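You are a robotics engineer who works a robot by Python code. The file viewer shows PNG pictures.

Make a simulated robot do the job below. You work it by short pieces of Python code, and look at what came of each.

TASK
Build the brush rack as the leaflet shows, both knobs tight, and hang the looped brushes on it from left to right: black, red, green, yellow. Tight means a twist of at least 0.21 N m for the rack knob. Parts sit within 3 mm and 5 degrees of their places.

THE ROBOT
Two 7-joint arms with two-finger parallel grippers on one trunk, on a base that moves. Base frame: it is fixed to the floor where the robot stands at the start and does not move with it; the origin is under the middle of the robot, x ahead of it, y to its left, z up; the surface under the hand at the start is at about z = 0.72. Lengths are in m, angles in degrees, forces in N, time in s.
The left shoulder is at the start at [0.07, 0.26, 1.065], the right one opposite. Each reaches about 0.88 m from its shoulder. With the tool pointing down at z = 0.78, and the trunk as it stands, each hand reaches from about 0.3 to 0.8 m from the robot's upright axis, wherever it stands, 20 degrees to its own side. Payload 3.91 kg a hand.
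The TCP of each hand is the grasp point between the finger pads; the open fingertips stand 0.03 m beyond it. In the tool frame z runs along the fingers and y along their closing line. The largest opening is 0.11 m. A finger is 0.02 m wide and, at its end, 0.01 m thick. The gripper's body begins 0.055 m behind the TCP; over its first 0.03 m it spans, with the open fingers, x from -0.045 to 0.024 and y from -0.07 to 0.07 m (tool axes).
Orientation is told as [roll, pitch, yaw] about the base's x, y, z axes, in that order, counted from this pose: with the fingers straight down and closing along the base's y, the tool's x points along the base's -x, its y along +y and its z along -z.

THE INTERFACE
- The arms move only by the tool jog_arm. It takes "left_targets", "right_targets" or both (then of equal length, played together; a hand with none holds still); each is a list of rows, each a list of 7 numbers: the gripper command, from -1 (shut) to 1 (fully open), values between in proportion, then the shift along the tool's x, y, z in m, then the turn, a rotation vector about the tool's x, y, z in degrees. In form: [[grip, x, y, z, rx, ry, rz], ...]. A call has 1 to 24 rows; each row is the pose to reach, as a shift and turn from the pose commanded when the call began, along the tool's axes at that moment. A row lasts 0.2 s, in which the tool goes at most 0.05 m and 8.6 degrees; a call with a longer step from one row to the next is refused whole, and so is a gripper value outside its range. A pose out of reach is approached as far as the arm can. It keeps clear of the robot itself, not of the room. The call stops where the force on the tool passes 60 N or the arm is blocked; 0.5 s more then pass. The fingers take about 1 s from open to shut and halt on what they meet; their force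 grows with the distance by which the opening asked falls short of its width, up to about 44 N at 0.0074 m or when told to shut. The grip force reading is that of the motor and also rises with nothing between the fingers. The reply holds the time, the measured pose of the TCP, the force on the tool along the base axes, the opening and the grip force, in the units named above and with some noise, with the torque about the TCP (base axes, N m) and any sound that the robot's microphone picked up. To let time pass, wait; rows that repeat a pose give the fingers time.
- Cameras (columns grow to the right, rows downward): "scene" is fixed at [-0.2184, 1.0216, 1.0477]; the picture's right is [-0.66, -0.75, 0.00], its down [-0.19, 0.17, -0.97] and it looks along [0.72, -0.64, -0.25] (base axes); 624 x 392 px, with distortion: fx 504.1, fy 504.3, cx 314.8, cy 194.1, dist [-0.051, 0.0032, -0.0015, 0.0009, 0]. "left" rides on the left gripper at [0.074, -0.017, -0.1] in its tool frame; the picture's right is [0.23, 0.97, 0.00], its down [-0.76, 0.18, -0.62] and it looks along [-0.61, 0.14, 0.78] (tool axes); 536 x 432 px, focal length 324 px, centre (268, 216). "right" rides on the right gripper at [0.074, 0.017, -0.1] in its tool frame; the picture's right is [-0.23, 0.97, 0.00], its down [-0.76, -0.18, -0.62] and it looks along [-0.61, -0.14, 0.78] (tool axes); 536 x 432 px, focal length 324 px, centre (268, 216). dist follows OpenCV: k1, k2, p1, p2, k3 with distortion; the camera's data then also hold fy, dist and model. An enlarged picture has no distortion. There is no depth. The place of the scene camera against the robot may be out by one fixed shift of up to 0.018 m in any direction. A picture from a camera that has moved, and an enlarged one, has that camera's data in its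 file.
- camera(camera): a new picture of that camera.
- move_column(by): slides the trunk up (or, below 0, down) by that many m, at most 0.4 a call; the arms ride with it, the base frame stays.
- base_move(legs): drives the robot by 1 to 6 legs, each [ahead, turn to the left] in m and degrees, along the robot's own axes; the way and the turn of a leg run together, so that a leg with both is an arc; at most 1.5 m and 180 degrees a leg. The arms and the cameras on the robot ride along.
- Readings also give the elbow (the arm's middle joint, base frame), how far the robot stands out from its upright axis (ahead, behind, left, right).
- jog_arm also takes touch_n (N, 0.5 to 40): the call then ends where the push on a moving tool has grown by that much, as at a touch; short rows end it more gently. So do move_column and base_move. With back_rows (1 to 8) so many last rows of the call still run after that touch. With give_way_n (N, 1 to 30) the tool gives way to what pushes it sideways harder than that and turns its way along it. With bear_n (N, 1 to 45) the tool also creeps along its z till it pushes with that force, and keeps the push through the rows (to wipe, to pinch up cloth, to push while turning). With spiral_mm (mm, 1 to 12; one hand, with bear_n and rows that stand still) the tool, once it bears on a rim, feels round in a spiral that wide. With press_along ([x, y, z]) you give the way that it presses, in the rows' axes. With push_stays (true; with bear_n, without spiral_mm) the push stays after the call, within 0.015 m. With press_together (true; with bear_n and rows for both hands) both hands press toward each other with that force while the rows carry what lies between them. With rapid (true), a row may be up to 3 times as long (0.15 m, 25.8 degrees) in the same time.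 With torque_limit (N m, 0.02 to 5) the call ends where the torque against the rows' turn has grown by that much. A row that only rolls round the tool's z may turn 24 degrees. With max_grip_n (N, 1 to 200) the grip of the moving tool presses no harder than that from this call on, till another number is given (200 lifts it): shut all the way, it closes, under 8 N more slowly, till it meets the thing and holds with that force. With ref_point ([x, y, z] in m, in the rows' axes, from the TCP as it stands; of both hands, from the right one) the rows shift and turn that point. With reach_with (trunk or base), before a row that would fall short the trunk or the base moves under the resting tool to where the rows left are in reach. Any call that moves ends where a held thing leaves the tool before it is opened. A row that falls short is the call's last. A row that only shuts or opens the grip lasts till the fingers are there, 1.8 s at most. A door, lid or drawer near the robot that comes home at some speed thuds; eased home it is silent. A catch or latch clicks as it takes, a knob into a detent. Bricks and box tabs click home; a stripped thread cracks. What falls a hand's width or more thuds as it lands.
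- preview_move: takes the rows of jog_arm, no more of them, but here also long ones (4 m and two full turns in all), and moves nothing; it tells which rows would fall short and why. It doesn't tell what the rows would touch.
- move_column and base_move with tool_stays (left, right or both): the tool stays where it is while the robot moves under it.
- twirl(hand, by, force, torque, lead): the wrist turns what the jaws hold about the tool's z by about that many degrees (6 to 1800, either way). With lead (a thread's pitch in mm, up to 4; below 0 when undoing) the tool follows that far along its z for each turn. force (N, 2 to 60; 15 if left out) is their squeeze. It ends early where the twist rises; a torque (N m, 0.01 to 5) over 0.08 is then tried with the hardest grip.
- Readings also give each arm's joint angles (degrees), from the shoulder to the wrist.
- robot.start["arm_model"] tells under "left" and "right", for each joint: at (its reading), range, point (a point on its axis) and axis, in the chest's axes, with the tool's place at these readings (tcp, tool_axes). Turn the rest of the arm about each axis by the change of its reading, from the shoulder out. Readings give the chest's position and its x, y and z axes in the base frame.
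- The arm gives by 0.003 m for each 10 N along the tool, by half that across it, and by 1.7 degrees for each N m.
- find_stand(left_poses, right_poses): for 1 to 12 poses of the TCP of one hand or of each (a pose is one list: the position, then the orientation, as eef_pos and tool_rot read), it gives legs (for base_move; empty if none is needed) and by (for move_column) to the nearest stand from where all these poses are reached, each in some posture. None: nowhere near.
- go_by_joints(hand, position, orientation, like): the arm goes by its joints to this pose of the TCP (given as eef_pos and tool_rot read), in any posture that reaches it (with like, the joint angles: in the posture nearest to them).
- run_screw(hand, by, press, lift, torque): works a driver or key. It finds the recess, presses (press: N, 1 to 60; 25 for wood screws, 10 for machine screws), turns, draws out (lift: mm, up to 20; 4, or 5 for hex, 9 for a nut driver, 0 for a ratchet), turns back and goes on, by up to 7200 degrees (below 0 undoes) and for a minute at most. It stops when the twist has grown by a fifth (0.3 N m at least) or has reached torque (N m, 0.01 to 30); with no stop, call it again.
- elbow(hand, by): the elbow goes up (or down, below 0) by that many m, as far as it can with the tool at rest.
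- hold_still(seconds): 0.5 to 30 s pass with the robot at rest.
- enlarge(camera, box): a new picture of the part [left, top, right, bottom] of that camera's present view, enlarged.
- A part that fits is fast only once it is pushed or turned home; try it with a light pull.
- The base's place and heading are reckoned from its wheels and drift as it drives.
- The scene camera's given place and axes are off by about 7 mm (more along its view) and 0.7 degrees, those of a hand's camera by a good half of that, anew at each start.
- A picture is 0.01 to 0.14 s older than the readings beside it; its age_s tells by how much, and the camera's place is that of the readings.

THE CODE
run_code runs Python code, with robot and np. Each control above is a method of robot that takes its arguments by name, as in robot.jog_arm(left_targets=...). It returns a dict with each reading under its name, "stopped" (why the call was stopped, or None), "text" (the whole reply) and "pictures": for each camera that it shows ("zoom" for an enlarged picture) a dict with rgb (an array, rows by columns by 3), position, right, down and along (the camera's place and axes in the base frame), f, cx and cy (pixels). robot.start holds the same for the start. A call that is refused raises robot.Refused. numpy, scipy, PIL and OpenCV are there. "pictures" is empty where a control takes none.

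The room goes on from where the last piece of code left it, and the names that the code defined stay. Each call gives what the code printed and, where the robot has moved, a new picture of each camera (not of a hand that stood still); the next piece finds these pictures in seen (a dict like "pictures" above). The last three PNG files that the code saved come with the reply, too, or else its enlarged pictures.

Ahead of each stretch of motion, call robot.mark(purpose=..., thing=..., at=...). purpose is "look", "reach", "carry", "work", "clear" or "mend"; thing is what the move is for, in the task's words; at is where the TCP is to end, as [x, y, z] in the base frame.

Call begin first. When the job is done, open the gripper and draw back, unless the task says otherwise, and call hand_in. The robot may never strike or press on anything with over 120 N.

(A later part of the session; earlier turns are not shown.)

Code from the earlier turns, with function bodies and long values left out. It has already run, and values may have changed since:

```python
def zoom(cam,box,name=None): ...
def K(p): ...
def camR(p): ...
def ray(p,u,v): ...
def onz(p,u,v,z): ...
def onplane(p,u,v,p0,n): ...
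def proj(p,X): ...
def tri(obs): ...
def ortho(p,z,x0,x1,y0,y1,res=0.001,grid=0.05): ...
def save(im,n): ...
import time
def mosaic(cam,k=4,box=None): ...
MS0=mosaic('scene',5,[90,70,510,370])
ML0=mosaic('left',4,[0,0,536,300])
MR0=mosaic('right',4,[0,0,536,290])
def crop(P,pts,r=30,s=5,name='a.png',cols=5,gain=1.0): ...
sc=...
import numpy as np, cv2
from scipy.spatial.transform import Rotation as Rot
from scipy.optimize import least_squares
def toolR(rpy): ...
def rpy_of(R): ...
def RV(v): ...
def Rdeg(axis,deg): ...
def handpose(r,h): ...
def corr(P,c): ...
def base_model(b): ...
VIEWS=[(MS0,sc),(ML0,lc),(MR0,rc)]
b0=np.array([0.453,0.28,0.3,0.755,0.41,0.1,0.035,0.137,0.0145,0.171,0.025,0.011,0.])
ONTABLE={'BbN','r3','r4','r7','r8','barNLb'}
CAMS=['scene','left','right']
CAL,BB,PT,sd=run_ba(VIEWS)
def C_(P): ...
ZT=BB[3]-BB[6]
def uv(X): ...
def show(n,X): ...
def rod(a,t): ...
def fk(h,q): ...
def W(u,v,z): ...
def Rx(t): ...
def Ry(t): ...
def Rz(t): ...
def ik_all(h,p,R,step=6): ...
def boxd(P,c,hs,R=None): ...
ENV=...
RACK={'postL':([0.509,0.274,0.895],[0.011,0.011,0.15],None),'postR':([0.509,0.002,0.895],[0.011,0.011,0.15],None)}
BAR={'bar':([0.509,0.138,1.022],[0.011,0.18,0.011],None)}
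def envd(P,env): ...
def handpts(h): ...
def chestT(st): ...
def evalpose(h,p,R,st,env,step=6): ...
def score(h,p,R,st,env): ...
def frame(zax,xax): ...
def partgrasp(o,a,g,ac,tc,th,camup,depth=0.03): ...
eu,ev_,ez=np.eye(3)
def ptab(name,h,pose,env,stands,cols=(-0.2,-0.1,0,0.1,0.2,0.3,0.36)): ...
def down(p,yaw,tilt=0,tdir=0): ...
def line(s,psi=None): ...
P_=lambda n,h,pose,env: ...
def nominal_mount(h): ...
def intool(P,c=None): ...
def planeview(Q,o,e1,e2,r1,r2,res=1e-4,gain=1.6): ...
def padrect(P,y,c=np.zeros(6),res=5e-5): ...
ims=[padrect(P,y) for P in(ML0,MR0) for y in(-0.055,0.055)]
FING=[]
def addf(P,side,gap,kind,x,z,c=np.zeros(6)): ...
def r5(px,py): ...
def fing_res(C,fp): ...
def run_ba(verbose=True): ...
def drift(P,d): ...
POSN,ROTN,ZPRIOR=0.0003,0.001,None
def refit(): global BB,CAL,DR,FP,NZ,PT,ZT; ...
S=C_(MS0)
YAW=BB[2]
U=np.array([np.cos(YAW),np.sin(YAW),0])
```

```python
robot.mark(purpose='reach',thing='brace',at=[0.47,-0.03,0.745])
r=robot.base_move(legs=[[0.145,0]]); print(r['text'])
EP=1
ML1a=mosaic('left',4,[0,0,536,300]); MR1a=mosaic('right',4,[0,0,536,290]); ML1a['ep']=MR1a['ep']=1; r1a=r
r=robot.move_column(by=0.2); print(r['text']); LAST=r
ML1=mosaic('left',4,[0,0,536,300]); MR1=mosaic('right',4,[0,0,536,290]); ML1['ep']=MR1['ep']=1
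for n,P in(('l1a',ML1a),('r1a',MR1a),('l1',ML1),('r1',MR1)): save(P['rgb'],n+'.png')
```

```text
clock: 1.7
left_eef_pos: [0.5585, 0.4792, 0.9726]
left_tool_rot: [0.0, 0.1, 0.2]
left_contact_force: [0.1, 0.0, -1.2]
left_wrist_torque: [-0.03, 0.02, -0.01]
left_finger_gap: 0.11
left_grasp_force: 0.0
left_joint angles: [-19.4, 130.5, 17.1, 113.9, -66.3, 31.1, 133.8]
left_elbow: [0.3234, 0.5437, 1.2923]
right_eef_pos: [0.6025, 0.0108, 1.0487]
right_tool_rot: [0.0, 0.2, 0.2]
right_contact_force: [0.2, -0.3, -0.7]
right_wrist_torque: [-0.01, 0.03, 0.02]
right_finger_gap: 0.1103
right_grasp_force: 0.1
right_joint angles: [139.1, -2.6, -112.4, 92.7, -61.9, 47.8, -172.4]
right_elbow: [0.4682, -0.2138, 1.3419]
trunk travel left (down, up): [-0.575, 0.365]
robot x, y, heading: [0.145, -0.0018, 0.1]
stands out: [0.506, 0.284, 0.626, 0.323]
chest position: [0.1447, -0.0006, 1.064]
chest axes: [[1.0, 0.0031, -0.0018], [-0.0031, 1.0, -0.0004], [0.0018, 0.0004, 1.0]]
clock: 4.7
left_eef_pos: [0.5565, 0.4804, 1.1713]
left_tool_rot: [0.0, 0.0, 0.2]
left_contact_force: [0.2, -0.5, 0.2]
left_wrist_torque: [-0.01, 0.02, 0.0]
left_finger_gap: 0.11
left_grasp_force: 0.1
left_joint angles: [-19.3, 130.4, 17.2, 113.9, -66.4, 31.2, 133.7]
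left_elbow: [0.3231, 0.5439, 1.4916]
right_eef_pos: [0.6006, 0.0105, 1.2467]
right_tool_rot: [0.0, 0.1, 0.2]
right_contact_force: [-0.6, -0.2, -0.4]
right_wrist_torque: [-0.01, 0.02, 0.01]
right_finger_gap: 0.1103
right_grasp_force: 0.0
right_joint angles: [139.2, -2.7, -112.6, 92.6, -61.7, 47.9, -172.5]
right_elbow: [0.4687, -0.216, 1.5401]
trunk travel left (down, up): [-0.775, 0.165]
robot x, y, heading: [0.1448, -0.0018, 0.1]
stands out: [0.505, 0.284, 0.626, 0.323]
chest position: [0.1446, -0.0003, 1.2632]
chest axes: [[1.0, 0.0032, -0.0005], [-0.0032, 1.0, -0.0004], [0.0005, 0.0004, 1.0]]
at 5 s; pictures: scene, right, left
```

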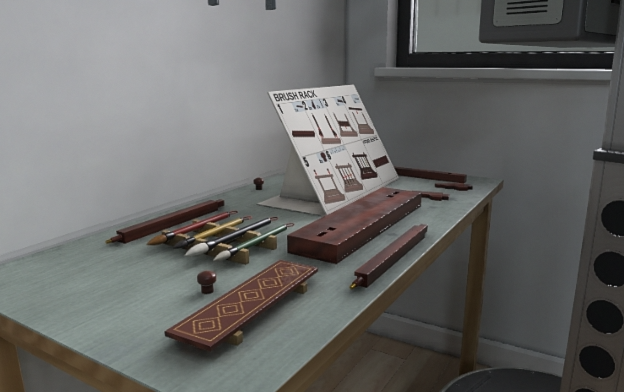

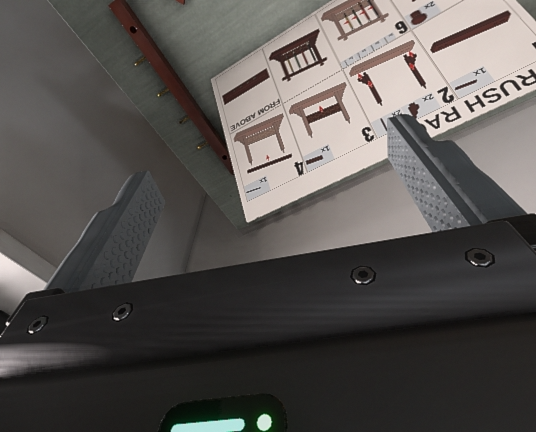

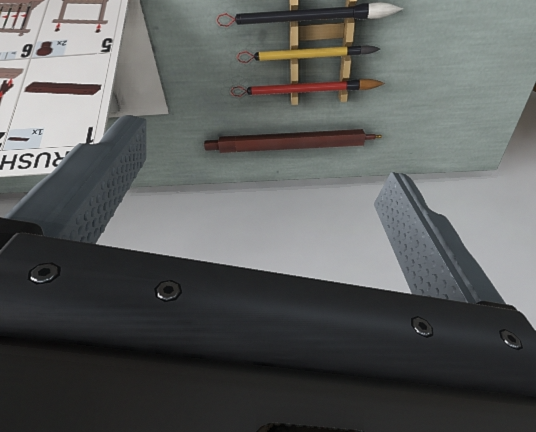

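View /workdir/runs/start0/r1.png

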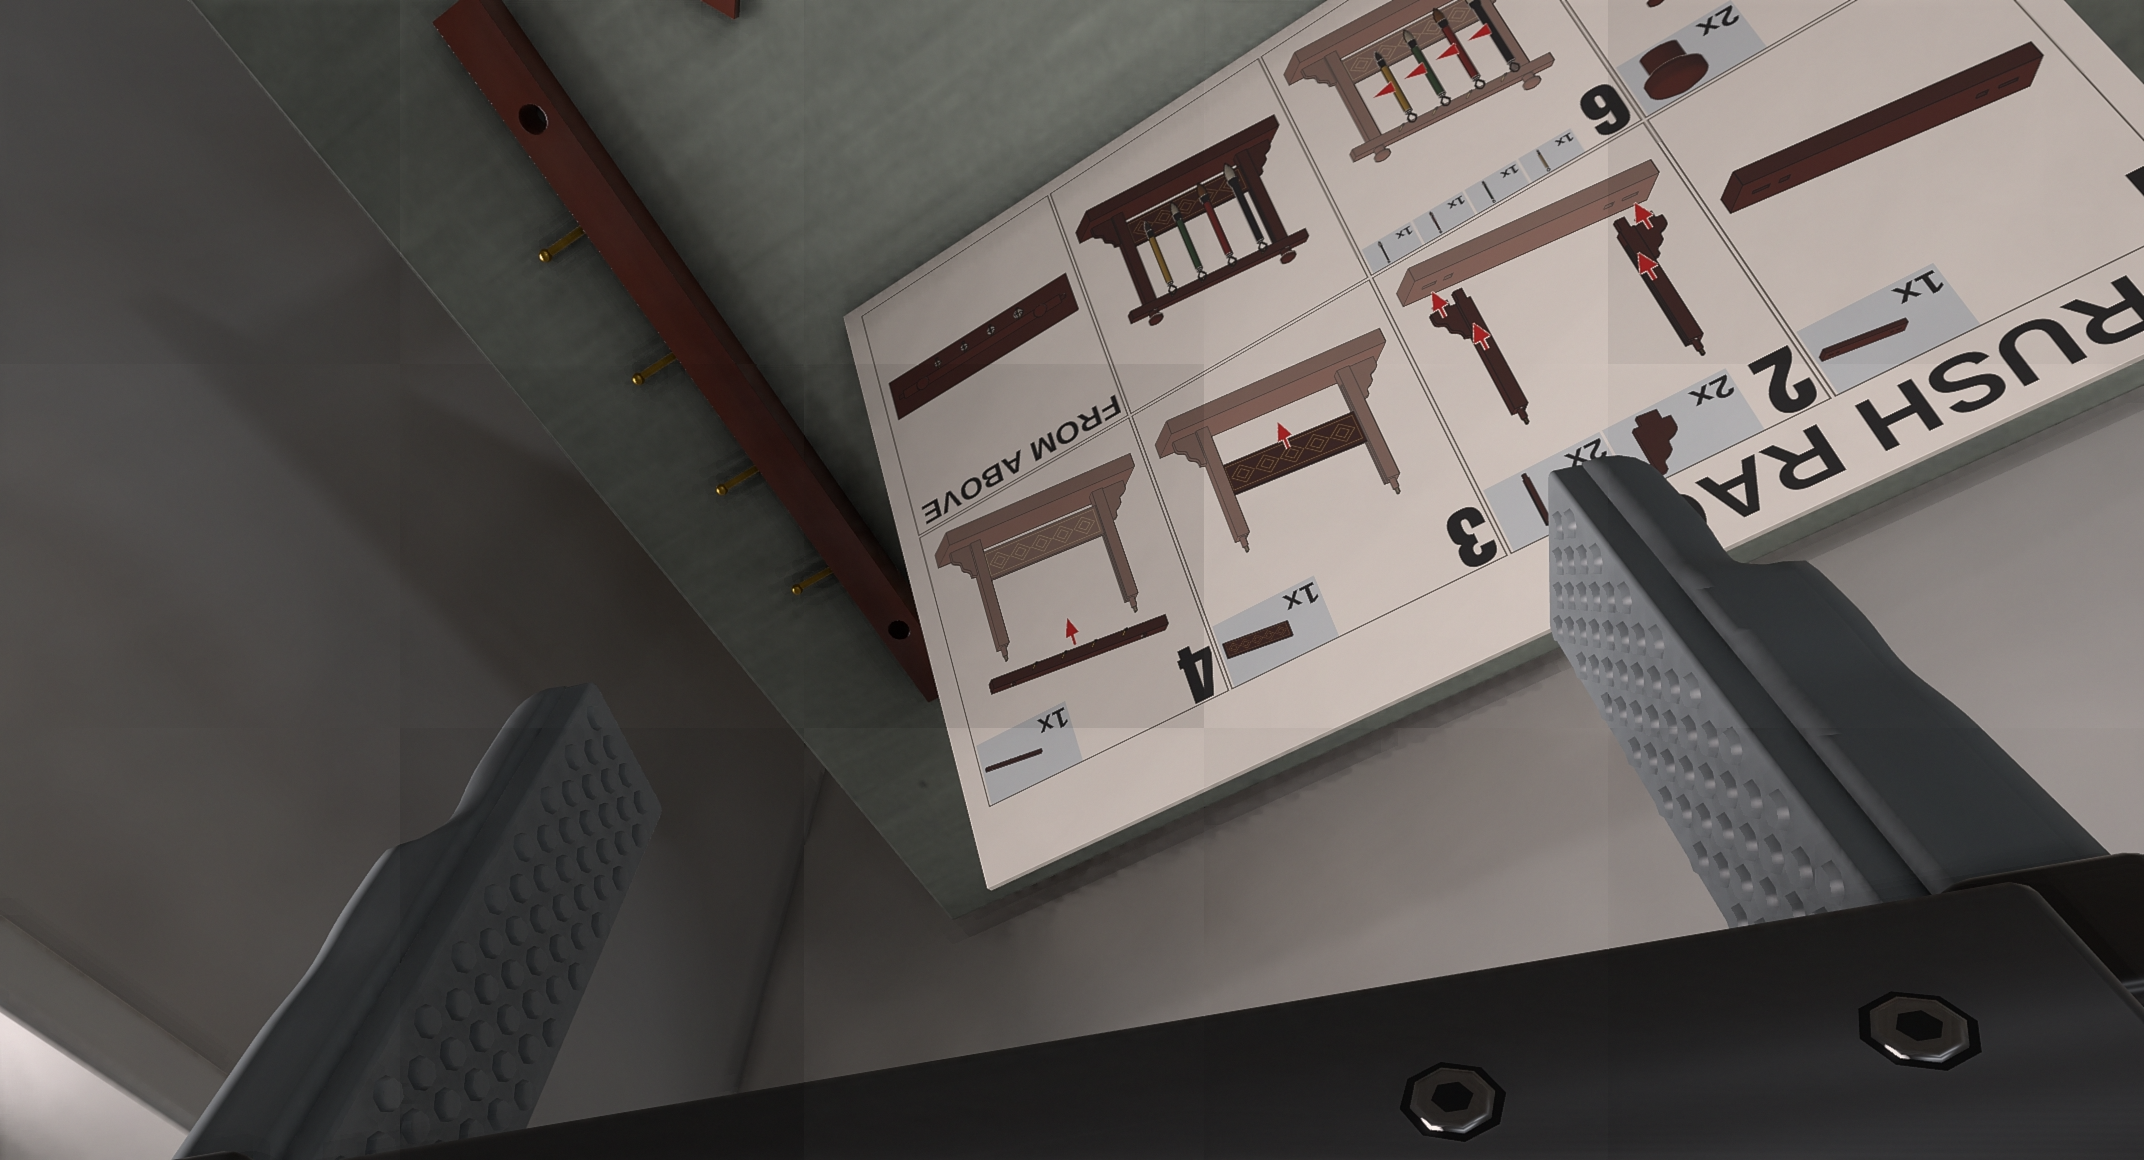

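View /workdir/runs/start0/l1.png

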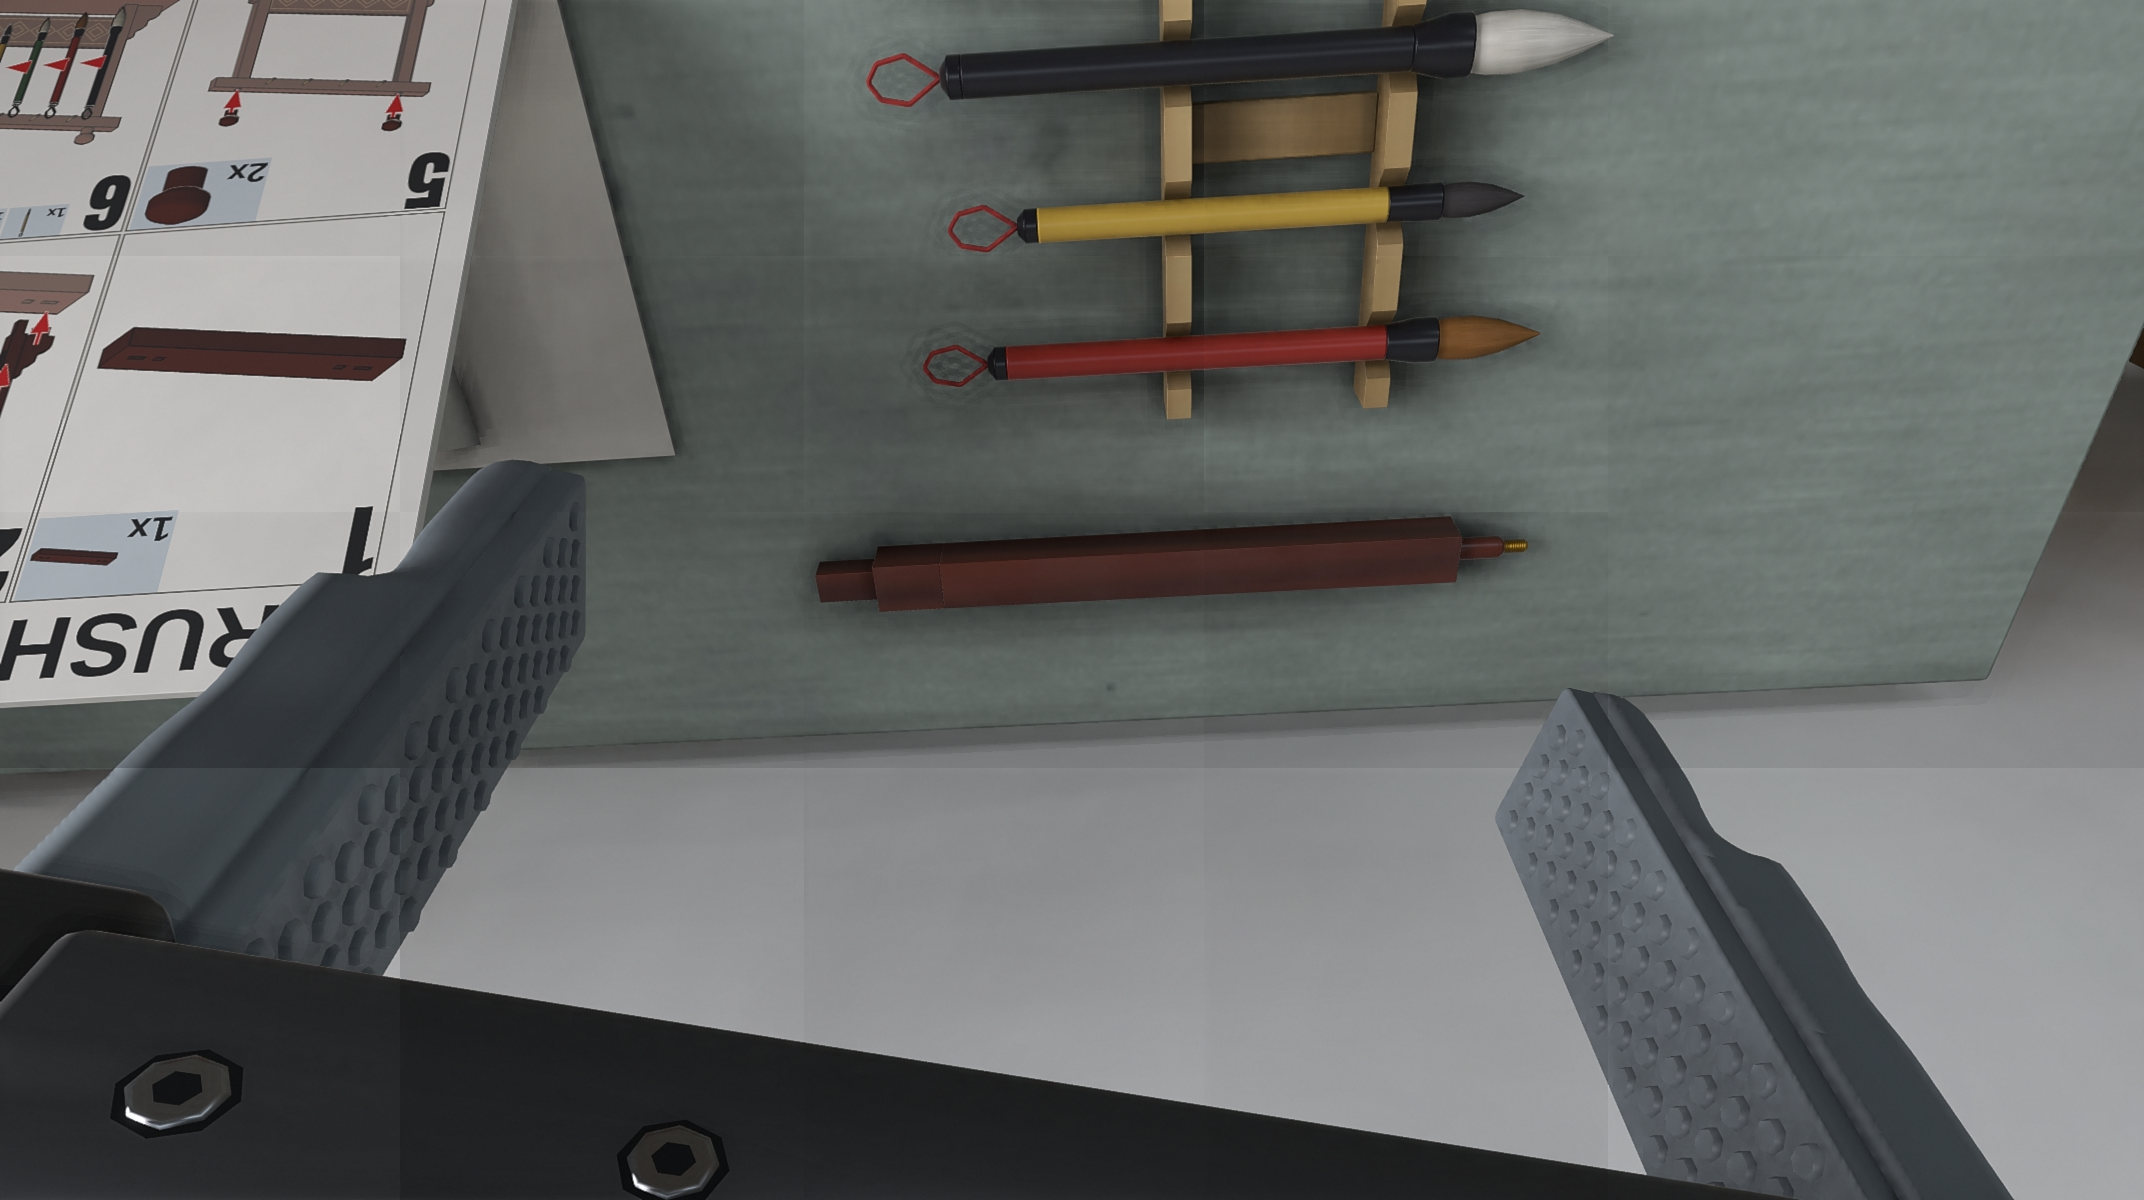

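```python
MR1z=mosaic('right',6,[200,0,536,230]); MR1z['ep']=1
MS1=mosaic('scene',6,[262,78,408,220])
lfL,lfR=PT['lfL'],PT['lfR']; e1=(lfR-lfL)/np.linalg.norm(lfR-lfL)
TL=onplane(S,903,108,lfL,e1); e2=(lfL-TL)/np.linalg.norm(lfL-TL); print(uv(lfL),uv(lfR),uv(TL),np.linalg.norm(lfL-TL))
save(planeview(C_(MR1z),TL,e1,e2,(0,0.43),(0,0.30),0.00022,1.3),'a.png')
save(planeview(C_(MS1),TL,e1,e2,(0,0.43),(0,0.30),0.00028,1.3),'b.png')
```

```text
[0.6067 0.1187 0.7238] [ 0.61   -0.302   0.7244] [0.7489 0.1201 0.9839] 0.2964219650699039
at 5 s; pictures: a.png, b.png
```

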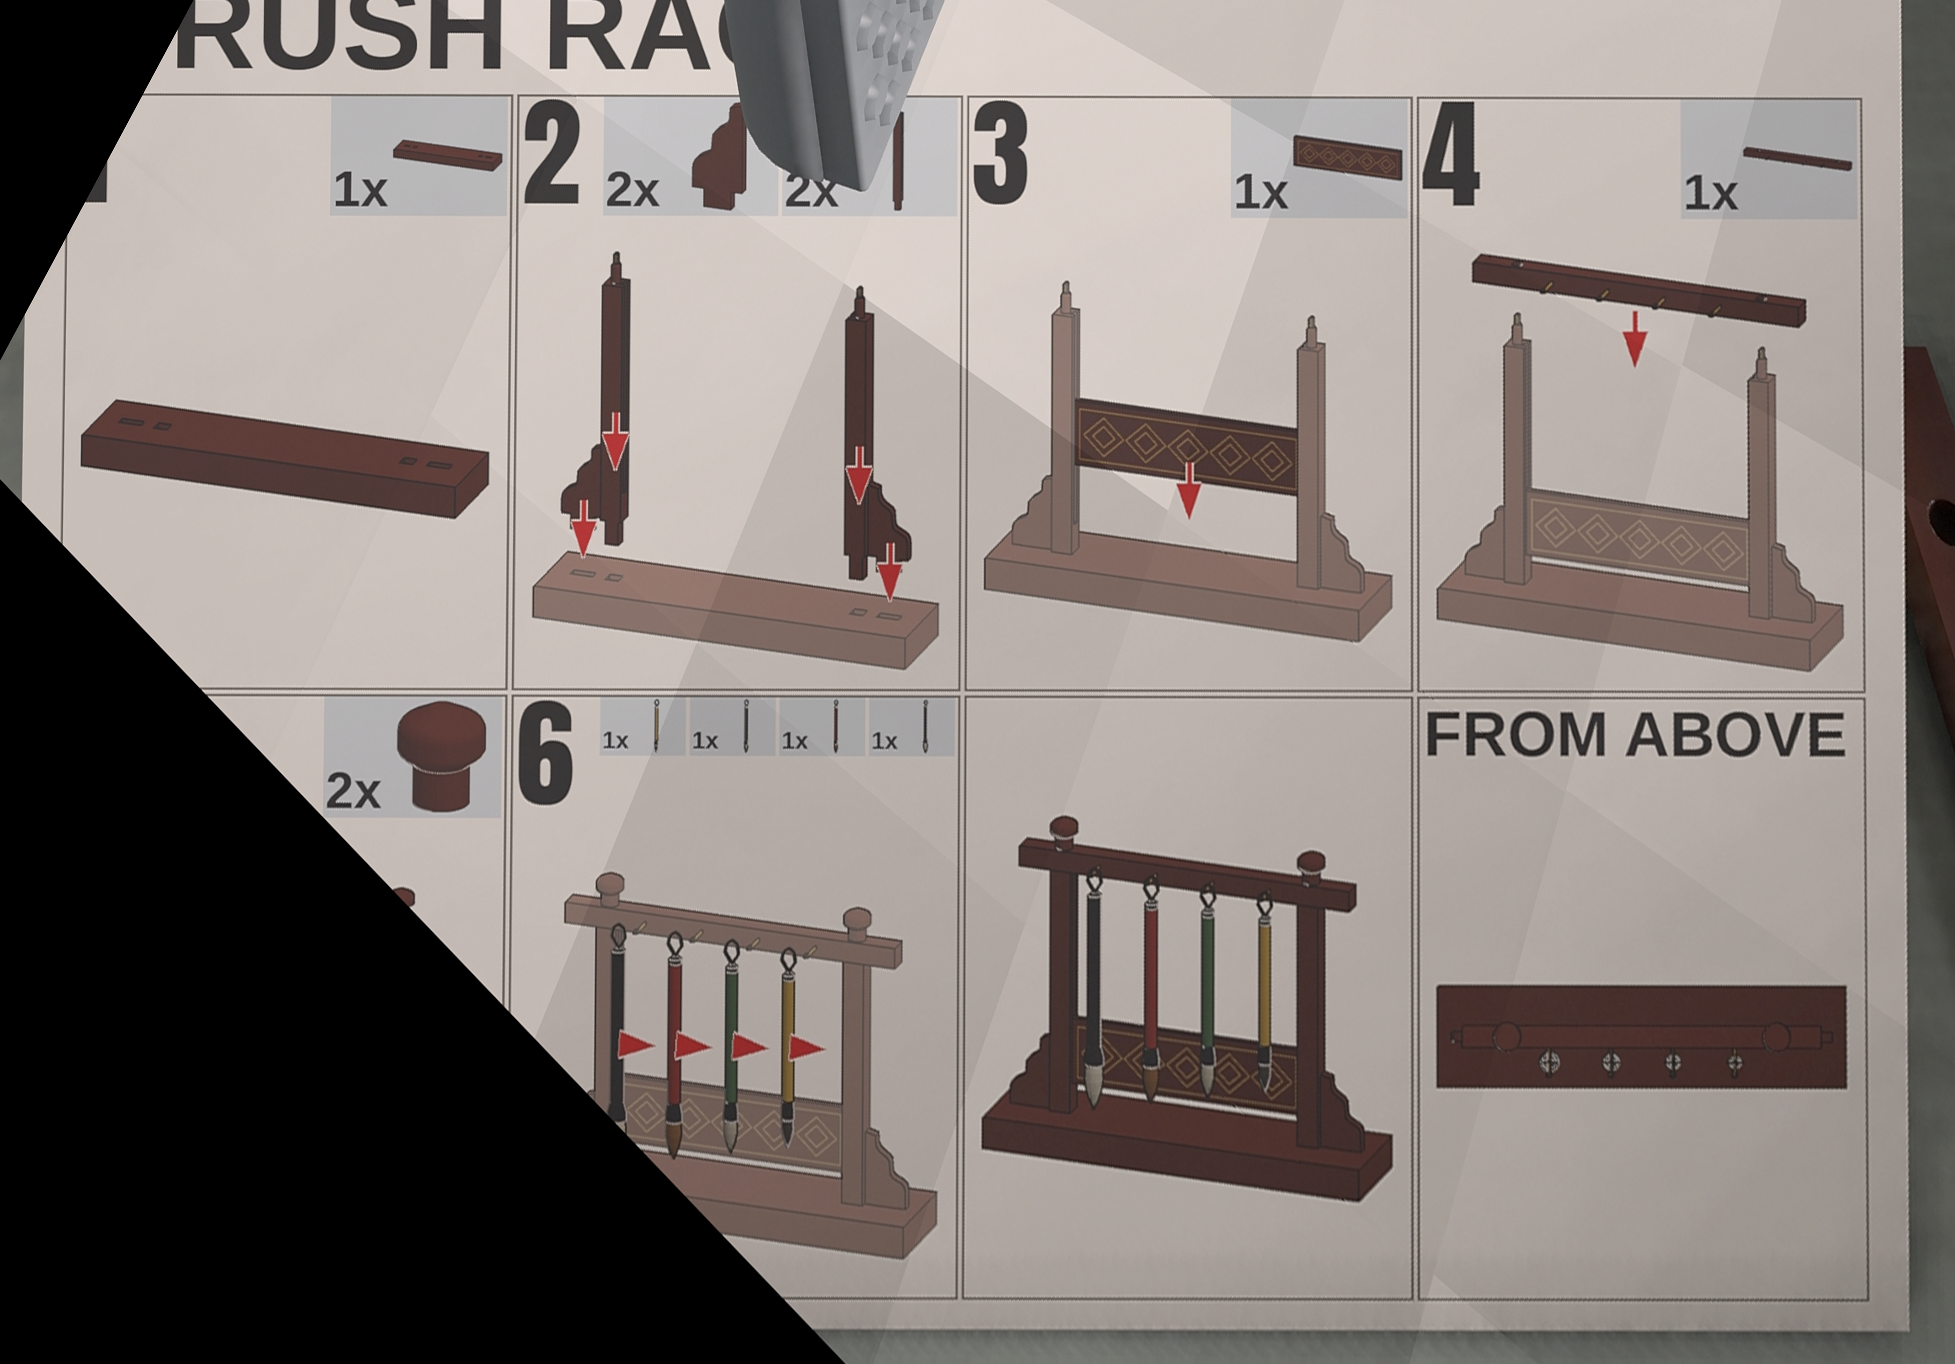

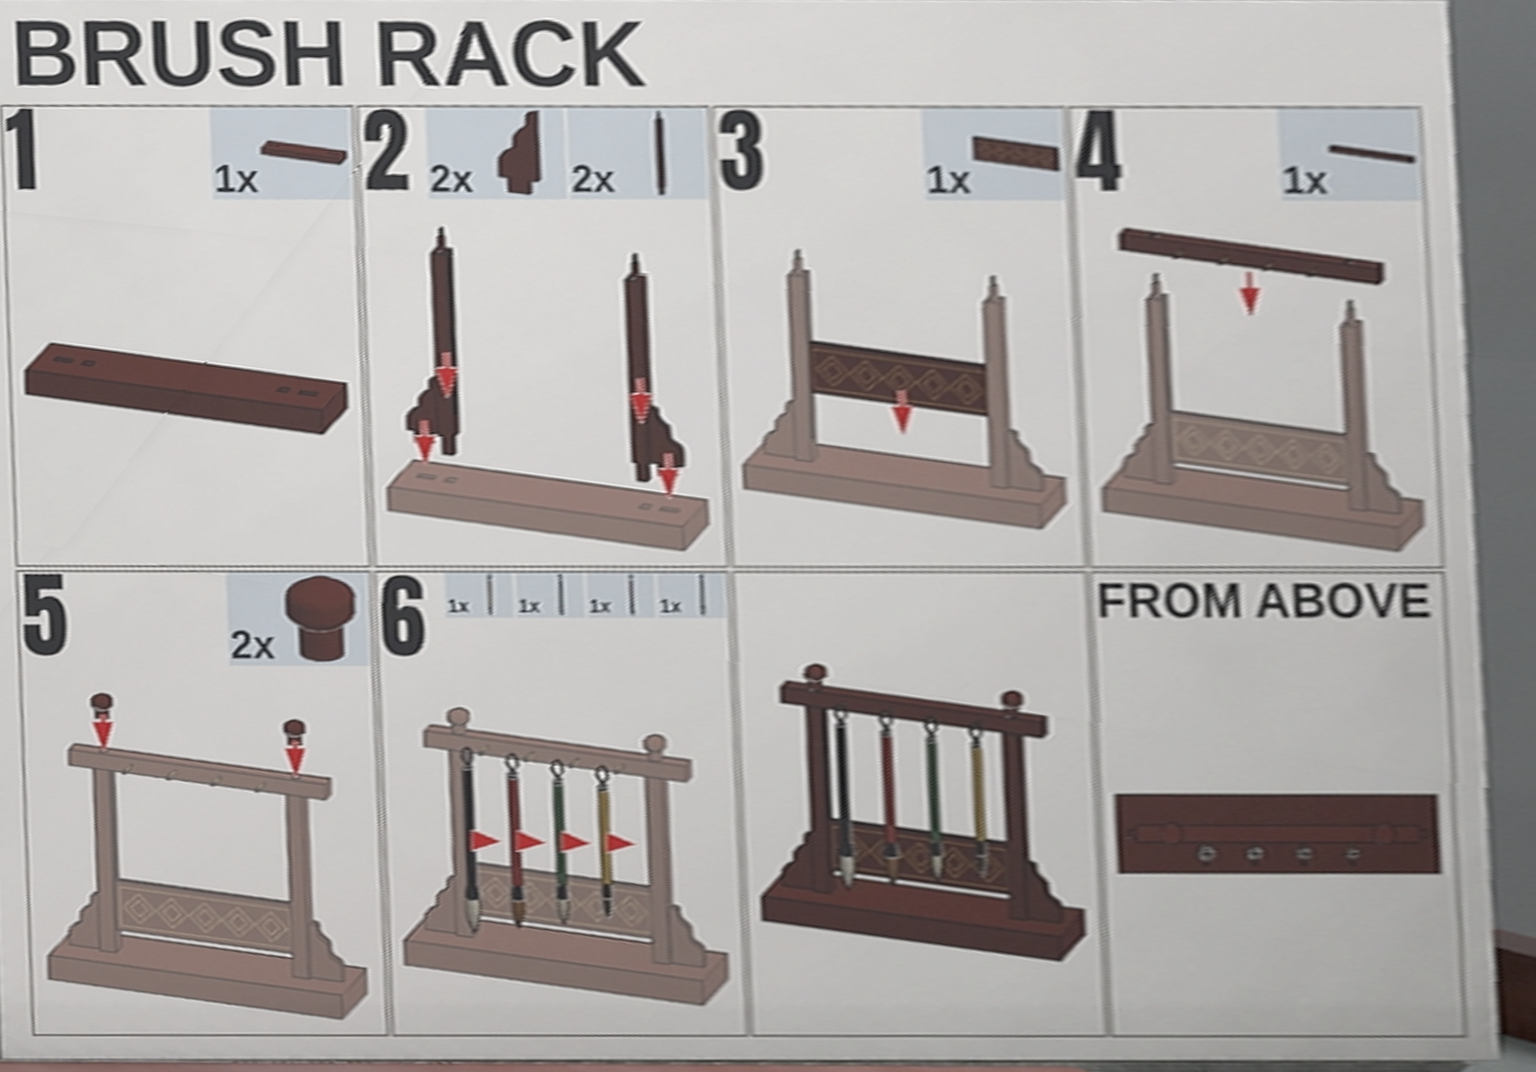

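```python
l1=dict(kT=(1614,35),yT=(1524,196),rT=(1540,333),BtN=(1462,537),BbN=(1451,517),BtF=(1456,581),lfFoot=(674,455),BshN=(873,567),BshF=(879,611))
r1=dict(barH=(533,119),barNR=(433,22),lfR=(844,317),lfTR=(988,888))
sc.update(lfFoot=(832,670.5),lfTR=(1318,73),BshN=(635.5,657),BshF=(600,649))
crop(ML1,list(l1.values()),r=16,s=5,name='a.png',cols=6,gain=1.5)
crop(MR1,list(r1.values()),r=16,s=5,name='b.png',cols=6,gain=1.8)
crop(MS0,[sc[k] for k in('lfFoot','lfTR','BshN','BshF')],r=16,s=5,name='c.png',cols=6,gain=1.8)
```

```text
at 5 s; pictures: a.png, b.png, c.png
```

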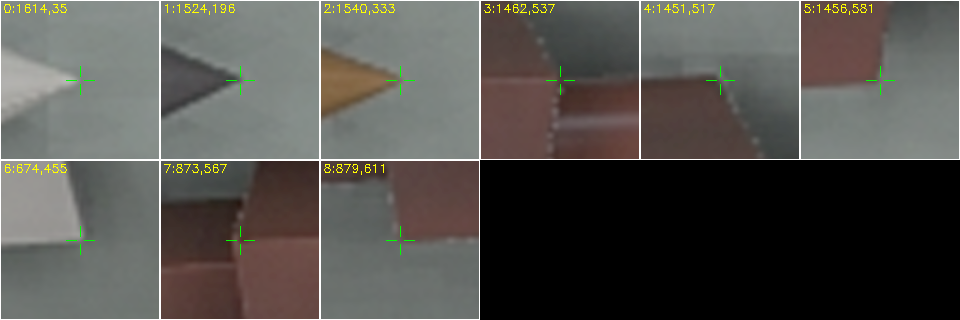

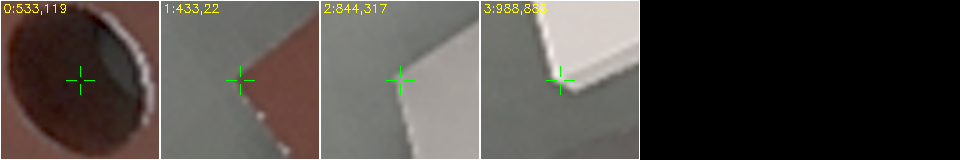

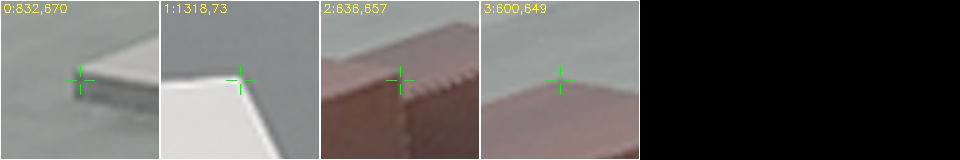

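```python
l1.update(BtN=(1461.3,536.6),BbN=(1450.5,516),BtF=(1456,581.5),lfFoot=(674.5,455.3),BshN=(871.7,567),BshF=(878.7,611.3))
r1.update(barNR=(432,22),lfR=(843.3,316.5)); del r1['lfTR']
sc.update(lfFoot=(831,668.5),BshN=(636.3,661),BshF=(600,649))
for k in('yL','rL'): sc.pop(k,None)
VIEWS+= [(ML1,l1),(MR1,r1)]
refit()
YAWT=0.2909
RT=Rz(YAWT)   # table frame -> true base frame (fixed from now on)
def C_(P):
    Q=P if P['cam']=='scene' else drift(P,DR[min(P.get('ep',0),len(DR)-1)])
    Q=corr(Q,CAL[P['cam']]); Q['position']=RT.T@Q['position']
    for k in('right','down','along'): Q[k]=RT.T@Q[k]
    return Q   # camera in the table frame
def dnow(): return DR[min(EP,len(DR)-1)]
def B2T(p,R): d=dnow(); return RT.T@(Rz(d[2])@p+[d[0],d[1],0]),RT.T@Rz(d[2])@R
def T2B(p): d=dnow(); return Rz(-d[2])@(RT@p-[d[0],d[1],0])
def cur(h): return B2T(*handpose(LAST,h))
def stand():
    c,R=B2T(np.array(LAST['chest position']),np.array(LAST['chest axes']).T); return (c[0],c[1],np.degrees(np.arctan2(R[1,0],R[0,0])),c[2]-1.0656)
def slerp(A,B,t): return (A[0]*(1-t)+B[0]*t, A[1]@RV(Rot.from_matrix(A[1].T@B[1]).as_rotvec()*t), A[2]*(1-t)+B[2]*t)
def bez(C,t):
    while len(C)>1: C=[slerp(a,b,t) for a,b in zip(C[:-1],C[1:])]
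    return C[0]
def dense(W,blend=0.5):
    """polyline through poses (p,R,grip) with rounded corners"""
    if len(W)==2: return [slerp(W[0],W[1],t) for t in np.linspace(0,1,60)]
    bl=blend if np.ndim(blend) else [blend]*(len(W)-2)
    out=[];prev=W[0]
    for i in range(1,len(W)-1):
        b=bl[i-1]; b0,b1=(b,b) if np.ndim(b)==0 else b
        a=slerp(W[i],W[i-1],b0); c=slerp(W[i],W[i+1],b1)
        out+=[slerp(prev,a,t) for t in np.linspace(0,1,30)[:-1]]+[bez([a,W[i],c],t) for t in np.linspace(0,1,40)[:-1]]; prev=c
    return out+[slerp(prev,W[-1],t) for t in np.linspace(0,1,30)]
def cost(D,vp,vr):
    return np.r_[0,np.cumsum([max(np.linalg.norm(b[0]-a[0])/vp,np.degrees(Rot.from_matrix(a[1].T@b[1]).magnitude())/vr,abs(b[2]-a[2])/0.35,1e-9) for a,b in zip(D[:-1],D[1:])])]
def sample(D,vp=0.045,vr=8.0,n=None,ease=1.5):
    s=cost(D,vp,vr); L_=s[-1]; N=int(np.ceil(L_+ease))
    if n: N=max(n,N)
    e=min(ease,N/2); t=np.arange(1,N+1.); v=L_/(N-e) if e>0 else L_/N
    x=np.where(t<e,v*t*t/(2*max(e,1e-9)),np.where(t>N-e,L_-v*(N-t)**2/(2*max(e,1e-9)),v*(t-e/2)))
    out=[]
    for xi in x:
        i=min(np.searchsorted(s,xi,'right')-1,len(D)-2); out.append(slerp(D[i],D[i+1],np.clip((xi-s[i])/(s[i+1]-s[i]),0,1)))
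    return out
def rows_from(p0,R0_,poses):
    return [[float(np.clip(g,-1,1)),*map(float,R0_.T@(p-p0)),*map(float,np.degrees(Rot.from_matrix(R0_.T@R).as_rotvec()))] for p,R,g in poses]
GR={'left':1.0,'right':1.0}
def gp(w): return w/0.055-1
def plan(h,W,blend=0.5,**k):
    p,R=cur(h); W=[(p,R,GR[h])]+[(np.array(w[0],float),w[1],w[2] if len(w)>2 else GR[h]) for w in W]
    return sample(dense(W,blend),**k)
def preview(**P):
    a={}
    for h,poses in P.items():
        idx=np.unique(np.round(np.linspace(0,len(poses)-1,min(24,len(poses)))).astype(int))
        a[h+'_targets']=rows_from(*cur(h),[poses[i] for i in idx])
    r=robot.preview_move(**a); print('preview:',r['text']); return r
def report(r,hs):
    for h in hs:
        p,R=cur(h); print(h,'T',p.round(4),'z',R[:,2].round(3),'x',R[:,0].round(3),'F',np.round(RT.T@r[h+'_contact_force'],1),'Tq',np.round(RT.T@r[h+'_wrist_torque'],2),'gap',r[h+'_finger_gap'],'gf',r[h+'_grasp_force'],'q',r[h+'_joint angles'])
    extra=[l for l in r['text'].split('\n') if not l.startswith(('left_','right_','trunk','robot x','stands','chest','clock'))]
    print('clock',r['clock'],'stopped',r['stopped'],extra)
def run(left=None,right=None,quiet=False,**opt):
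    global LAST
    P={h:v for h,v in(('left',left),('right',right)) if v is not None}
    n=max(len(v) for v in P.values()); P={h:v+[v[-1]]*(n-len(v)) for h,v in P.items()}
    ref={h:cur(h) for h in P}; nc=int(np.ceil(n/24)); sz=int(np.ceil(n/nc))
    for i in range(0,n,sz):
        a={h+'_targets':rows_from(*ref[h],P[h][i:i+sz]) for h in P}
        r=robot.jog_arm(**a,**opt); LAST=r
        for h in P: GR[h]=P[h][min(i+sz,n)-1][2]; ref[h]=P[h][min(i+sz,n)-1][:2]
        if r['stopped']: break
    if not quiet: report(r,P)
    return r
def mark(purpose,thing,p): robot.mark(purpose=purpose,thing=thing,at=[float(x) for x in T2B(np.array(p))])
def dp(h,poses,env,q0=None,st=None,maxstep=22,show=True):
    st=st or stand(); q=np.array([LAST[h+'_joint angles'] if q0 is None else q0],float) if q0 is not False else None
    val=np.array([99.]);back=[];Q=[];hc=[]
    for k,ps in enumerate(poses):
        qn,m,cl,ch,el=evalpose(h,ps[0],ps[1],st,env,3); hc.append(ch)
        if len(qn)==0: print('no IK at',k); return None
        s=np.minimum(m,(cl-0.015)*600)
        if q is None: v=s;b=np.zeros(len(s),int)
        else:
            d=np.abs(qn[:,None]-q[None]).max(-1); c=np.where(d<maxstep,val[None]-0.002*d*d*0.1,-999); b=c.argmax(1); v=np.minimum(c.max(1),s+0*k)+0.01*np.minimum(s,30)
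        if v.max()<-500: print('no continuous path at',k,'of',len(poses)); return None
        back.append(b);Q.append((qn,m,cl));val=v;q=qn
    i=val.argmax();path=[]
    for b,(qn,m,cl) in zip(back[::-1],Q[::-1]): path.append((qn[i],m[i],cl[i])); i=b[i]
    path=path[::-1]
    if show:
        for k in sorted(set(list(range(0,len(path),max(1,len(path)//6)))+[len(path)-1])): print(k,path[k][0].round(0),'m %.0f cl %.3f hand %.3f'%(path[k][1],path[k][2],hc[k]))
        print('min margin %.0f, arm clearance %.3f, hand %.3f'%(min(p[1] for p in path),min(p[2] for p in path),min(hc)))
    return path
for k in ENV:
    if k not in('wall',): ENV[k][0][2]+=0.006
ENV['leaflet']=([0.680,-0.091,0.853],[0.003,0.213,0.150],Ry(np.arctan2(0.142,0.26)))
for E in(RACK,BAR):
    for k in E: E[k][0][2]+=0.006
Rr=C_(MR0);S=C_(MS0)
for n,p,h in[('b1 in bot',(901,276),.012),('b1 out bot',(1001,170),.012),('b1 tip in',(1071,459),.012),('b1 ten in',(885,210),.011),('b1 ten out',(939,152),.011),
 ('b2 in bot',(555,444),.012),('b2 out bot',(590,325),.012),('b2 tip in',(776,546),.012)]: print(n,onz(Rr,*p,ZT+h))
print(stand(),cur('left')[0],cur('right')[0], RT.T@[BB[0],BB[1],BB[3]])
```

```text
0 scene rms 0.6 [] 
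1 left rms 0.43 [] [ 0.   0.  -0.  -0.4 -0.4  0.6]
2 right rms 0.53 [] [-0.   0.  -0.1 -0.   0.3 -0.9]
3 left rms 0.42 [] [ 0.   0.   0.1 -0.3  0.4 -0.5]
4 right rms 0.24 [] [-0.1 -0.1 -0.   0.4 -0.5 -0. ]
scene [7.6948 1.1163 8.0934] [-0.1323  0.4252  0.2678] sd [1.2 1.4 2.  1.  1.2 1. ]
left [-1.6987  0.8475  1.2024] [-0.2669  0.1312 -0.1018] sd [0.3 0.4 1.1 1.6 1.7 0.7]
right [ 1.7921  3.8272 -2.2602] [ 0.324  -0.2793  0.1544] sd [0.3 0.4 1.1 1.7 1.6 0.7]
base [0.4488 0.276  0.2902 0.7523 0.4095 0.0994 0.0336 0.135  0.0145 0.169  0.0247 0.0108 0.0001] 16.62506312894068 table 0.7186981768022838
[0.0007 0.0004 0.0011 0.0014 0.0006 0.0003 0.0002 0.0002 0.0001 0.0003 0.0001 0.0001 0.0001]
fp [ 0.     -0.0003  0.0001] drift [[-0.0016 -0.0002  0.0001]] 11.63498854637146
b1 in bot [ 0.4414 -0.1816  0.7307]
b1 out bot [ 0.4321 -0.1397  0.7307]
b1 tip in [ 0.517  -0.1653  0.7307]
b1 ten in [ 0.4239 -0.1754  0.7297]
b1 ten out [ 0.4192 -0.1529  0.7297]
b2 in bot [ 0.4269 -0.3107  0.7307]
b2 out bot [ 0.4044 -0.2742  0.7307]
b2 tip in [ 0.4923 -0.2698  0.7307]
(np.float64(0.1368066600500407), np.float64(-0.04149658661705576), np.float64(-16.476843145298535), np.float64(0.1976)) [0.6692 0.3009 1.1713] [ 0.5768 -0.1619  1.2467] [0.5091 0.1357 0.7523]
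at 5 s; pictures: none, as the robot has not moved
```

```python
zb=BB[3]; RC=RT.T@[BB[0],BB[1],BB[3]]
def unit(v): v=np.array(v,float); return v/np.linalg.norm(v)
b1a=unit([0.517-0.4414,-0.1653+0.1816,0]);b1g=np.cross(b1a,ez);b1o=np.array([0.43675,-0.16065,ZT+0.006])
b2a=unit([0.4923-0.4269,-0.2698+0.3107,0]);b2g=np.cross(b2a,ez);b2o=np.array([0.41565,-0.29245,ZT+0.006])
st=stand()
def Lgrasp(o,a,g,sx): return o+a*(0.032+0.03)+g*0.007,frame(-a,sx*g)
res=[]
for u in(0.40,0.45,0.50):
 for v in(-0.2,-0.13,-0.06):
  for z in(0.86,0.93):
   for el in(20,35,50,65):
    for az in(35,55,75,95):
        a=np.array([np.cos(np.radians(el))*np.cos(np.radians(az)),np.cos(np.radians(el))*np.sin(np.radians(az)),np.sin(np.radians(el))]); g=unit(np.cross(a,ez)); o=np.array([u,v,z])
        sr=score('right',*partgrasp(o,a,g,0.011,-0.005,0,-1),st,ENV)[0]
        if sr<10: continue
        for sx in(1,-1):
            pl=Lgrasp(o,a,g,sx); sl=score('left',*pl,st,ENV)[0]
            if evalpose('left',*pl,st,ENV)[3]>0.03: res.append((min(sr,sl),sr,sl,u,v,z,el,az,sx))
res.sort(reverse=True)
for x in res[:14]: print(np.round(x,2))
print([np.round(x,2).tolist() for x in res if x[7]<=55][:8])
```

```text
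[29.62 29.62 32.92  0.5  -0.13  0.86 20.   75.    1.  ]
[29.62 29.62 32.92  0.5  -0.13  0.86 20.   75.   -1.  ]
[29.49 35.15 29.49  0.5  -0.2   0.86 65.   75.    1.  ]
[28.04 28.56 28.04  0.5  -0.2   0.86 50.   75.    1.  ]
[26.48 26.48 33.93  0.5  -0.06  0.86 35.   55.    1.  ]
[26.48 26.48 33.93  0.5  -0.06  0.86 35.   55.   -1.  ]
[26.44 26.44 37.76  0.5  -0.2   0.86 20.   75.    1.  ]
[26.44 26.44 37.76  0.5  -0.2   0.86 20.   75.   -1.  ]
[26.29 26.29 26.63  0.5  -0.2   0.86 20.   95.    1.  ]
[26.29 26.29 26.63  0.5  -0.2   0.86 20.   95.   -1.  ]
[25.46 25.46 30.45  0.5  -0.2   0.86 35.   75.    1.  ]
[25.46 25.46 29.26  0.5  -0.2   0.86 35.   75.   -1.  ]
[25.33 26.65 25.33  0.5  -0.13  0.86 35.   75.    1.  ]
[25.33 26.65 25.33  0.5  -0.13  0.86 35.   75.   -1.  ]
[[26.48, 26.48, 33.93, 0.5, -0.06, 0.86, 35.0, 55.0, 1.0], [26.48, 26.48, 33.93, 0.5, -0.06, 0.86, 35.0, 55.0, -1.0], [25.24, 25.24, 28.58, 0.5, -0.2, 0.86, 65.0, 55.0, 1.0], [24.41, 24.53, 24.41, 0.5, -0.06, 0.86, 50.0, 55.0, 1.0], [24.41, 24.53, 24.41, 0.5, -0.06, 0.86, 50.0, 55.0, -1.0], [24.19, 24.19, 27.19, 0.5, -0.13, 0.86, 65.0, 55.0, 1.0], [23.65, 23.65, 26.39, 0.5, -0.06, 0.86, 65.0, 35.0, 1.0], [23.65, 23.65, 26.39, 0.5, -0.06, 0.86, 65.0, 35.0, -1.0]]
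at 5 s; pictures: none, as the robot has not moved
```

```python
G1=partgrasp(b1o,b1a,b1g,0.010,0.0012,38,-1)
H1=(G1[0]+[-0.005,0,0.06],G1[1],gp(0.066))
pl=plan('left',[(np.array([0.47,-0.10,0.98]),slerp((*cur('left'),0),(*G1,0),0.8)[1],gp(0.07)),H1],0.9)
G2=partgrasp(b2o,b2a,b2g,0.011,-0.005,0,-1)
H2=(G2[0]+[-0.02,-0.05,0.17],G2[1],gp(0.066))
pr=plan('right',[(np.array([0.43,-0.35,1.12]),slerp((*cur('right'),0),(*G2,0),0.6)[1],gp(0.08)),H2],0.9,n=len(pl))
print(len(pl),len(pr))
L1=partgrasp([RC[0],RC[1]+0.169,zb],ez,-ev_,0.010,0.0012,38,-1)
def up(P,dz,d=(0,0,0)): return (P[0]+[0,0,dz]+np.array(d),P[1],*P[2:])
mid=slerp((*G1,0),(*L1,0),0.5)
rest=sample(dense([H1,(*G1,0),(G1[0]+[-0.02,0.02,0.10],G1[1],0),(np.array([0.47,0.28,0.88]),L1[1],0),(*L1,0)],[0.01,0.5,0.5]))
dp('left',pl+rest,ENV); dp('right',pr,ENV)
preview(left=pl,right=pr); preview(left=pl+rest)
```

```text
16 16
no IK at 4
no IK at 5
preview: left hand would fall short: row 5, 6, 7, 8, 9, 10, 11, 12, 13, 14, 15, 16 (row 5: joint 7 at its end (1 is at the shoulder); short by 0.014 m and 1.0 degrees; another posture of the arm reaches the last pose; with reach_with the robot looks for a place from which the rows are in reach)
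right hand would fall short: row 6, 7, 8, 9, 10, 11, 12, 13, 14, 15, 16 (row 6: joint 3, 7 at its end (1 is at the shoulder); short by 0.015 m and 2.0 degrees; another posture of the arm reaches the last pose; with reach_with the robot looks for a place from which the rows are in reach)
preview: left hand would fall short: row 4, 5, 6, 7, 8, 9, 10, 11, 12, 13, 14, 15, 16, 17, 18, 19, 20, 21, 22, 23, 24 (row 4: joint 7 at its end (1 is at the shoulder); short by 0.015 m and 1.0 degrees; another posture of the arm reaches the last pose; with reach_with the robot looks for a place from which the rows are in reach)
at 5 s; pictures: scene
```

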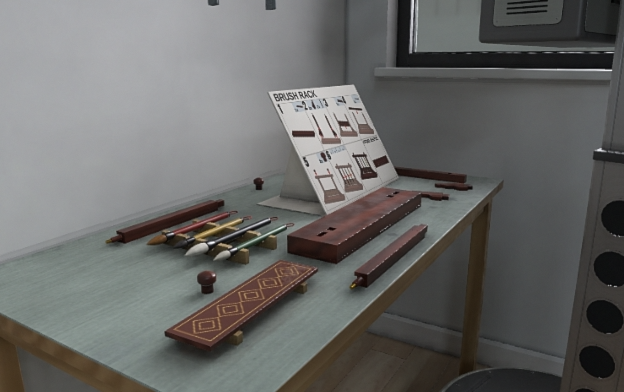

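```python
def sols(name,h,pose,env=None,st=None,n=3):
    q,m,cl,ch,el=evalpose(h,pose[0],pose[1],st or stand(),env or ENV,3)
    if len(q)==0: print(name,'none'); return
    s=np.minimum(m,(cl-0.015)*600); print('%-16s hand %.3f'%(name,ch),end=' ')
    used=np.zeros(len(q),bool)
    for k in range(n):
        i=np.argmax(np.where(used,-999,s))
        if used[i] or s[i]<3: break
        print(np.round(q[i]).astype(int).tolist(),'%.0f'%s[i],end=' | '); used|=np.abs(q-q[i]).max(1)<70
    print()
Ao=np.array([0.386,0.139,ZT+0.011]);Bo=np.array([0.862,0.201,ZT+0.011])
for cu in(1,-1):
    for th in(30,38):
        sols('b1 %d %d'%(cu,th),'left',partgrasp(b1o,b1a,b1g,0.010,0.0012,th,cu))
        sols('  L %d %d'%(cu,th),'left',partgrasp([RC[0],RC[1]+0.169,zb],ez,-ev_,0.010,0.0012,th,cu))
def hoframe(el,az):
    a=np.array([np.cos(np.radians(el))*np.cos(np.radians(az)),np.cos(np.radians(el))*np.sin(np.radians(az)),np.sin(np.radians(el))]); return a,unit(np.cross(a,ez))
ho=np.array([0.49,-0.18,0.86]);ha,hg=hoframe(55,72)
for cu in(1,-1):
    sols('b2 %d'%cu,'right',partgrasp(b2o,b2a,b2g,0.011,-0.005,0,cu)); sols('  HO r','right',partgrasp(ho,ha,hg,0.011,-0.005,0,cu))
for sx in(1,-1):
    sols('HO l %d'%sx,'left',Lgrasp(ho,ha,hg,sx)); sols('  R place','left',Lgrasp(np.array([RC[0],RC[1]-0.169,zb]),ez,ev_,sx))
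for cu in(1,-1):
    sols('A %d'%cu,'left',partgrasp(Ao,ev_,eu,0.15,0,50,cu)); sols('  postR','left',partgrasp([RC[0],RC[1]-0.135,zb],ez,ev_,0.15,0,50,cu))
for cu in(1,-1):
    sols('B %d'%cu,'left',partgrasp(Bo,ev_,eu,0.12,-0.005,0,cu)); sols('  postL','left',partgrasp([RC[0],RC[1]+0.135,zb],ez,-ev_,0.12,-0.005,0,cu))
for y in(90,-90):
    sols('panel %d'%y,'left',down([0.481,0.547,0.756],y))
for x in(1,-1): sols('  panel x%d'%x,'left',(np.array([0.485,0.138,0.9]),frame(eu,x*ev_)),st=line(0)+(0.25,))
```

```text
b1 1 30          hand 0.035 [66, 3, -111, 80, -56, 9, 15] 26 | 
  L 1 30         hand 0.051 [-43, 46, -36, 117, 59, -17, -147] 23 | [149, 127, 122, 116, 74, -20, -144] 10 | 
b1 1 38          hand 0.016 [64, 3, -111, 73, -56, 19, 9] 26 | 
  L 1 38         hand 0.057 [-35, 56, -50, 121, 65, -29, -144] 19 | [145, 124, 130, 121, 65, -29, -144] 17 | [-45, -1, 31, 123, -20, -25, -159] 8 | 
b1 -1 30         hand 0.045 [73, -1, -127, 83, -40, 15, -156] 16 | 
  L -1 30        hand 0.018 [-43, 46, -36, 117, 59, -17, 33] 23 | [149, 127, 122, 116, 74, -20, 36] 10 | 
b1 -1 38         hand 0.036 [74, -2, -133, 78, -31, 28, -156] 14 | 
  L -1 38        hand 0.041 [-35, 56, -50, 121, 65, -29, 36] 19 | [145, 124, 130, 121, 65, -29, 36] 17 | [-45, -1, 31, 123, -20, -25, 21] 8 | 
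b2 1             hand 0.086 [70, 19, -121, 110, -60, -30, -50] 24 | [-6, 2, -21, 112, -1, -106, 153] 9 | 
  HO r           hand 0.153 [35, 38, -60, 117, -49, -12, -132] 27 | [79, 33, -133, 118, 6, -8, -120] 14 | 
b2 -1            hand 0.086 [70, 19, -121, 110, -60, -30, 130] 24 | [-6, 2, -21, 112, -1, -106, -27] 9 | 
  HO r           hand 0.136 [35, 38, -60, 117, -49, -12, 48] 27 | [79, 33, -133, 118, 6, -8, 60] 14 | 
HO l 1           hand 0.098 [64, 25, -85, 118, -59, -20, -12] 25 | 
  R place        hand 0.098 [85, 9, -129, 117, -55, -22, 120] 18 | 
HO l -1          hand 0.132 [50, 21, -63, 117, -78, -24, 165] 6 | 
  R place        hand 0.098 [85, 9, -129, 117, -55, -22, -60] 18 | 
A 1              hand 0.014 [2, 80, -90, 101, 13, 27, 18] 43 | [-49, 70, -18, 101, -18, 27, 6] 17 | [160, 101, 117, 101, 5, 28, 15] 10 | 
  postR          hand 0.085 [100, 19, -135, 106, -39, 38, -168] 4 | 
A -1             hand 0.032 [23, 79, -117, 101, 21, 27, -159] 13 | [-43, 40, 25, 94, -76, 12, 165] 7 | [160, 101, 117, 101, 5, 28, -165] 7 | 
  postR          hand 0.035 [93, 24, -121, 105, -56, 35, 7] 26 | 
B 1              hand 0.047 [44, 21, 21, 32, -1, -80, -102] 17 | 
  postL          hand 0.093 [-48, 30, -25, 119, 57, 15, -159] 13 | 
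B -1             hand 0.047 [44, 21, 21, 32, -1, -80, 78] 17 | 
  postL          hand 0.045 [-48, 30, -25, 119, 57, 15, 21] 18 | 
panel 90         hand 0.085 [63, 38, 130, 87, 67, -20, -111] 17 | [3, 11, 77, 93, -1, -105, 30] 10 | [-28, 91, -43, 93, -20, -1, -162] 10 | 
panel -90        hand 0.085 [-28, 91, -43, 93, -20, -1, 18] 38 | [63, 38, 130, 87, 67, -20, 69] 17 | [-45, 59, 28, 86, -67, -20, -10] 17 | 
  panel x1       hand 0.086 [-18, 11, -31, 107, 49, 3, -87] 34 | 
  panel x-1      hand 0.086 [-18, 11, -31, 107, 49, 3, 93] 34 |
at 5 s; pictures: none, as the robot has not moved
```

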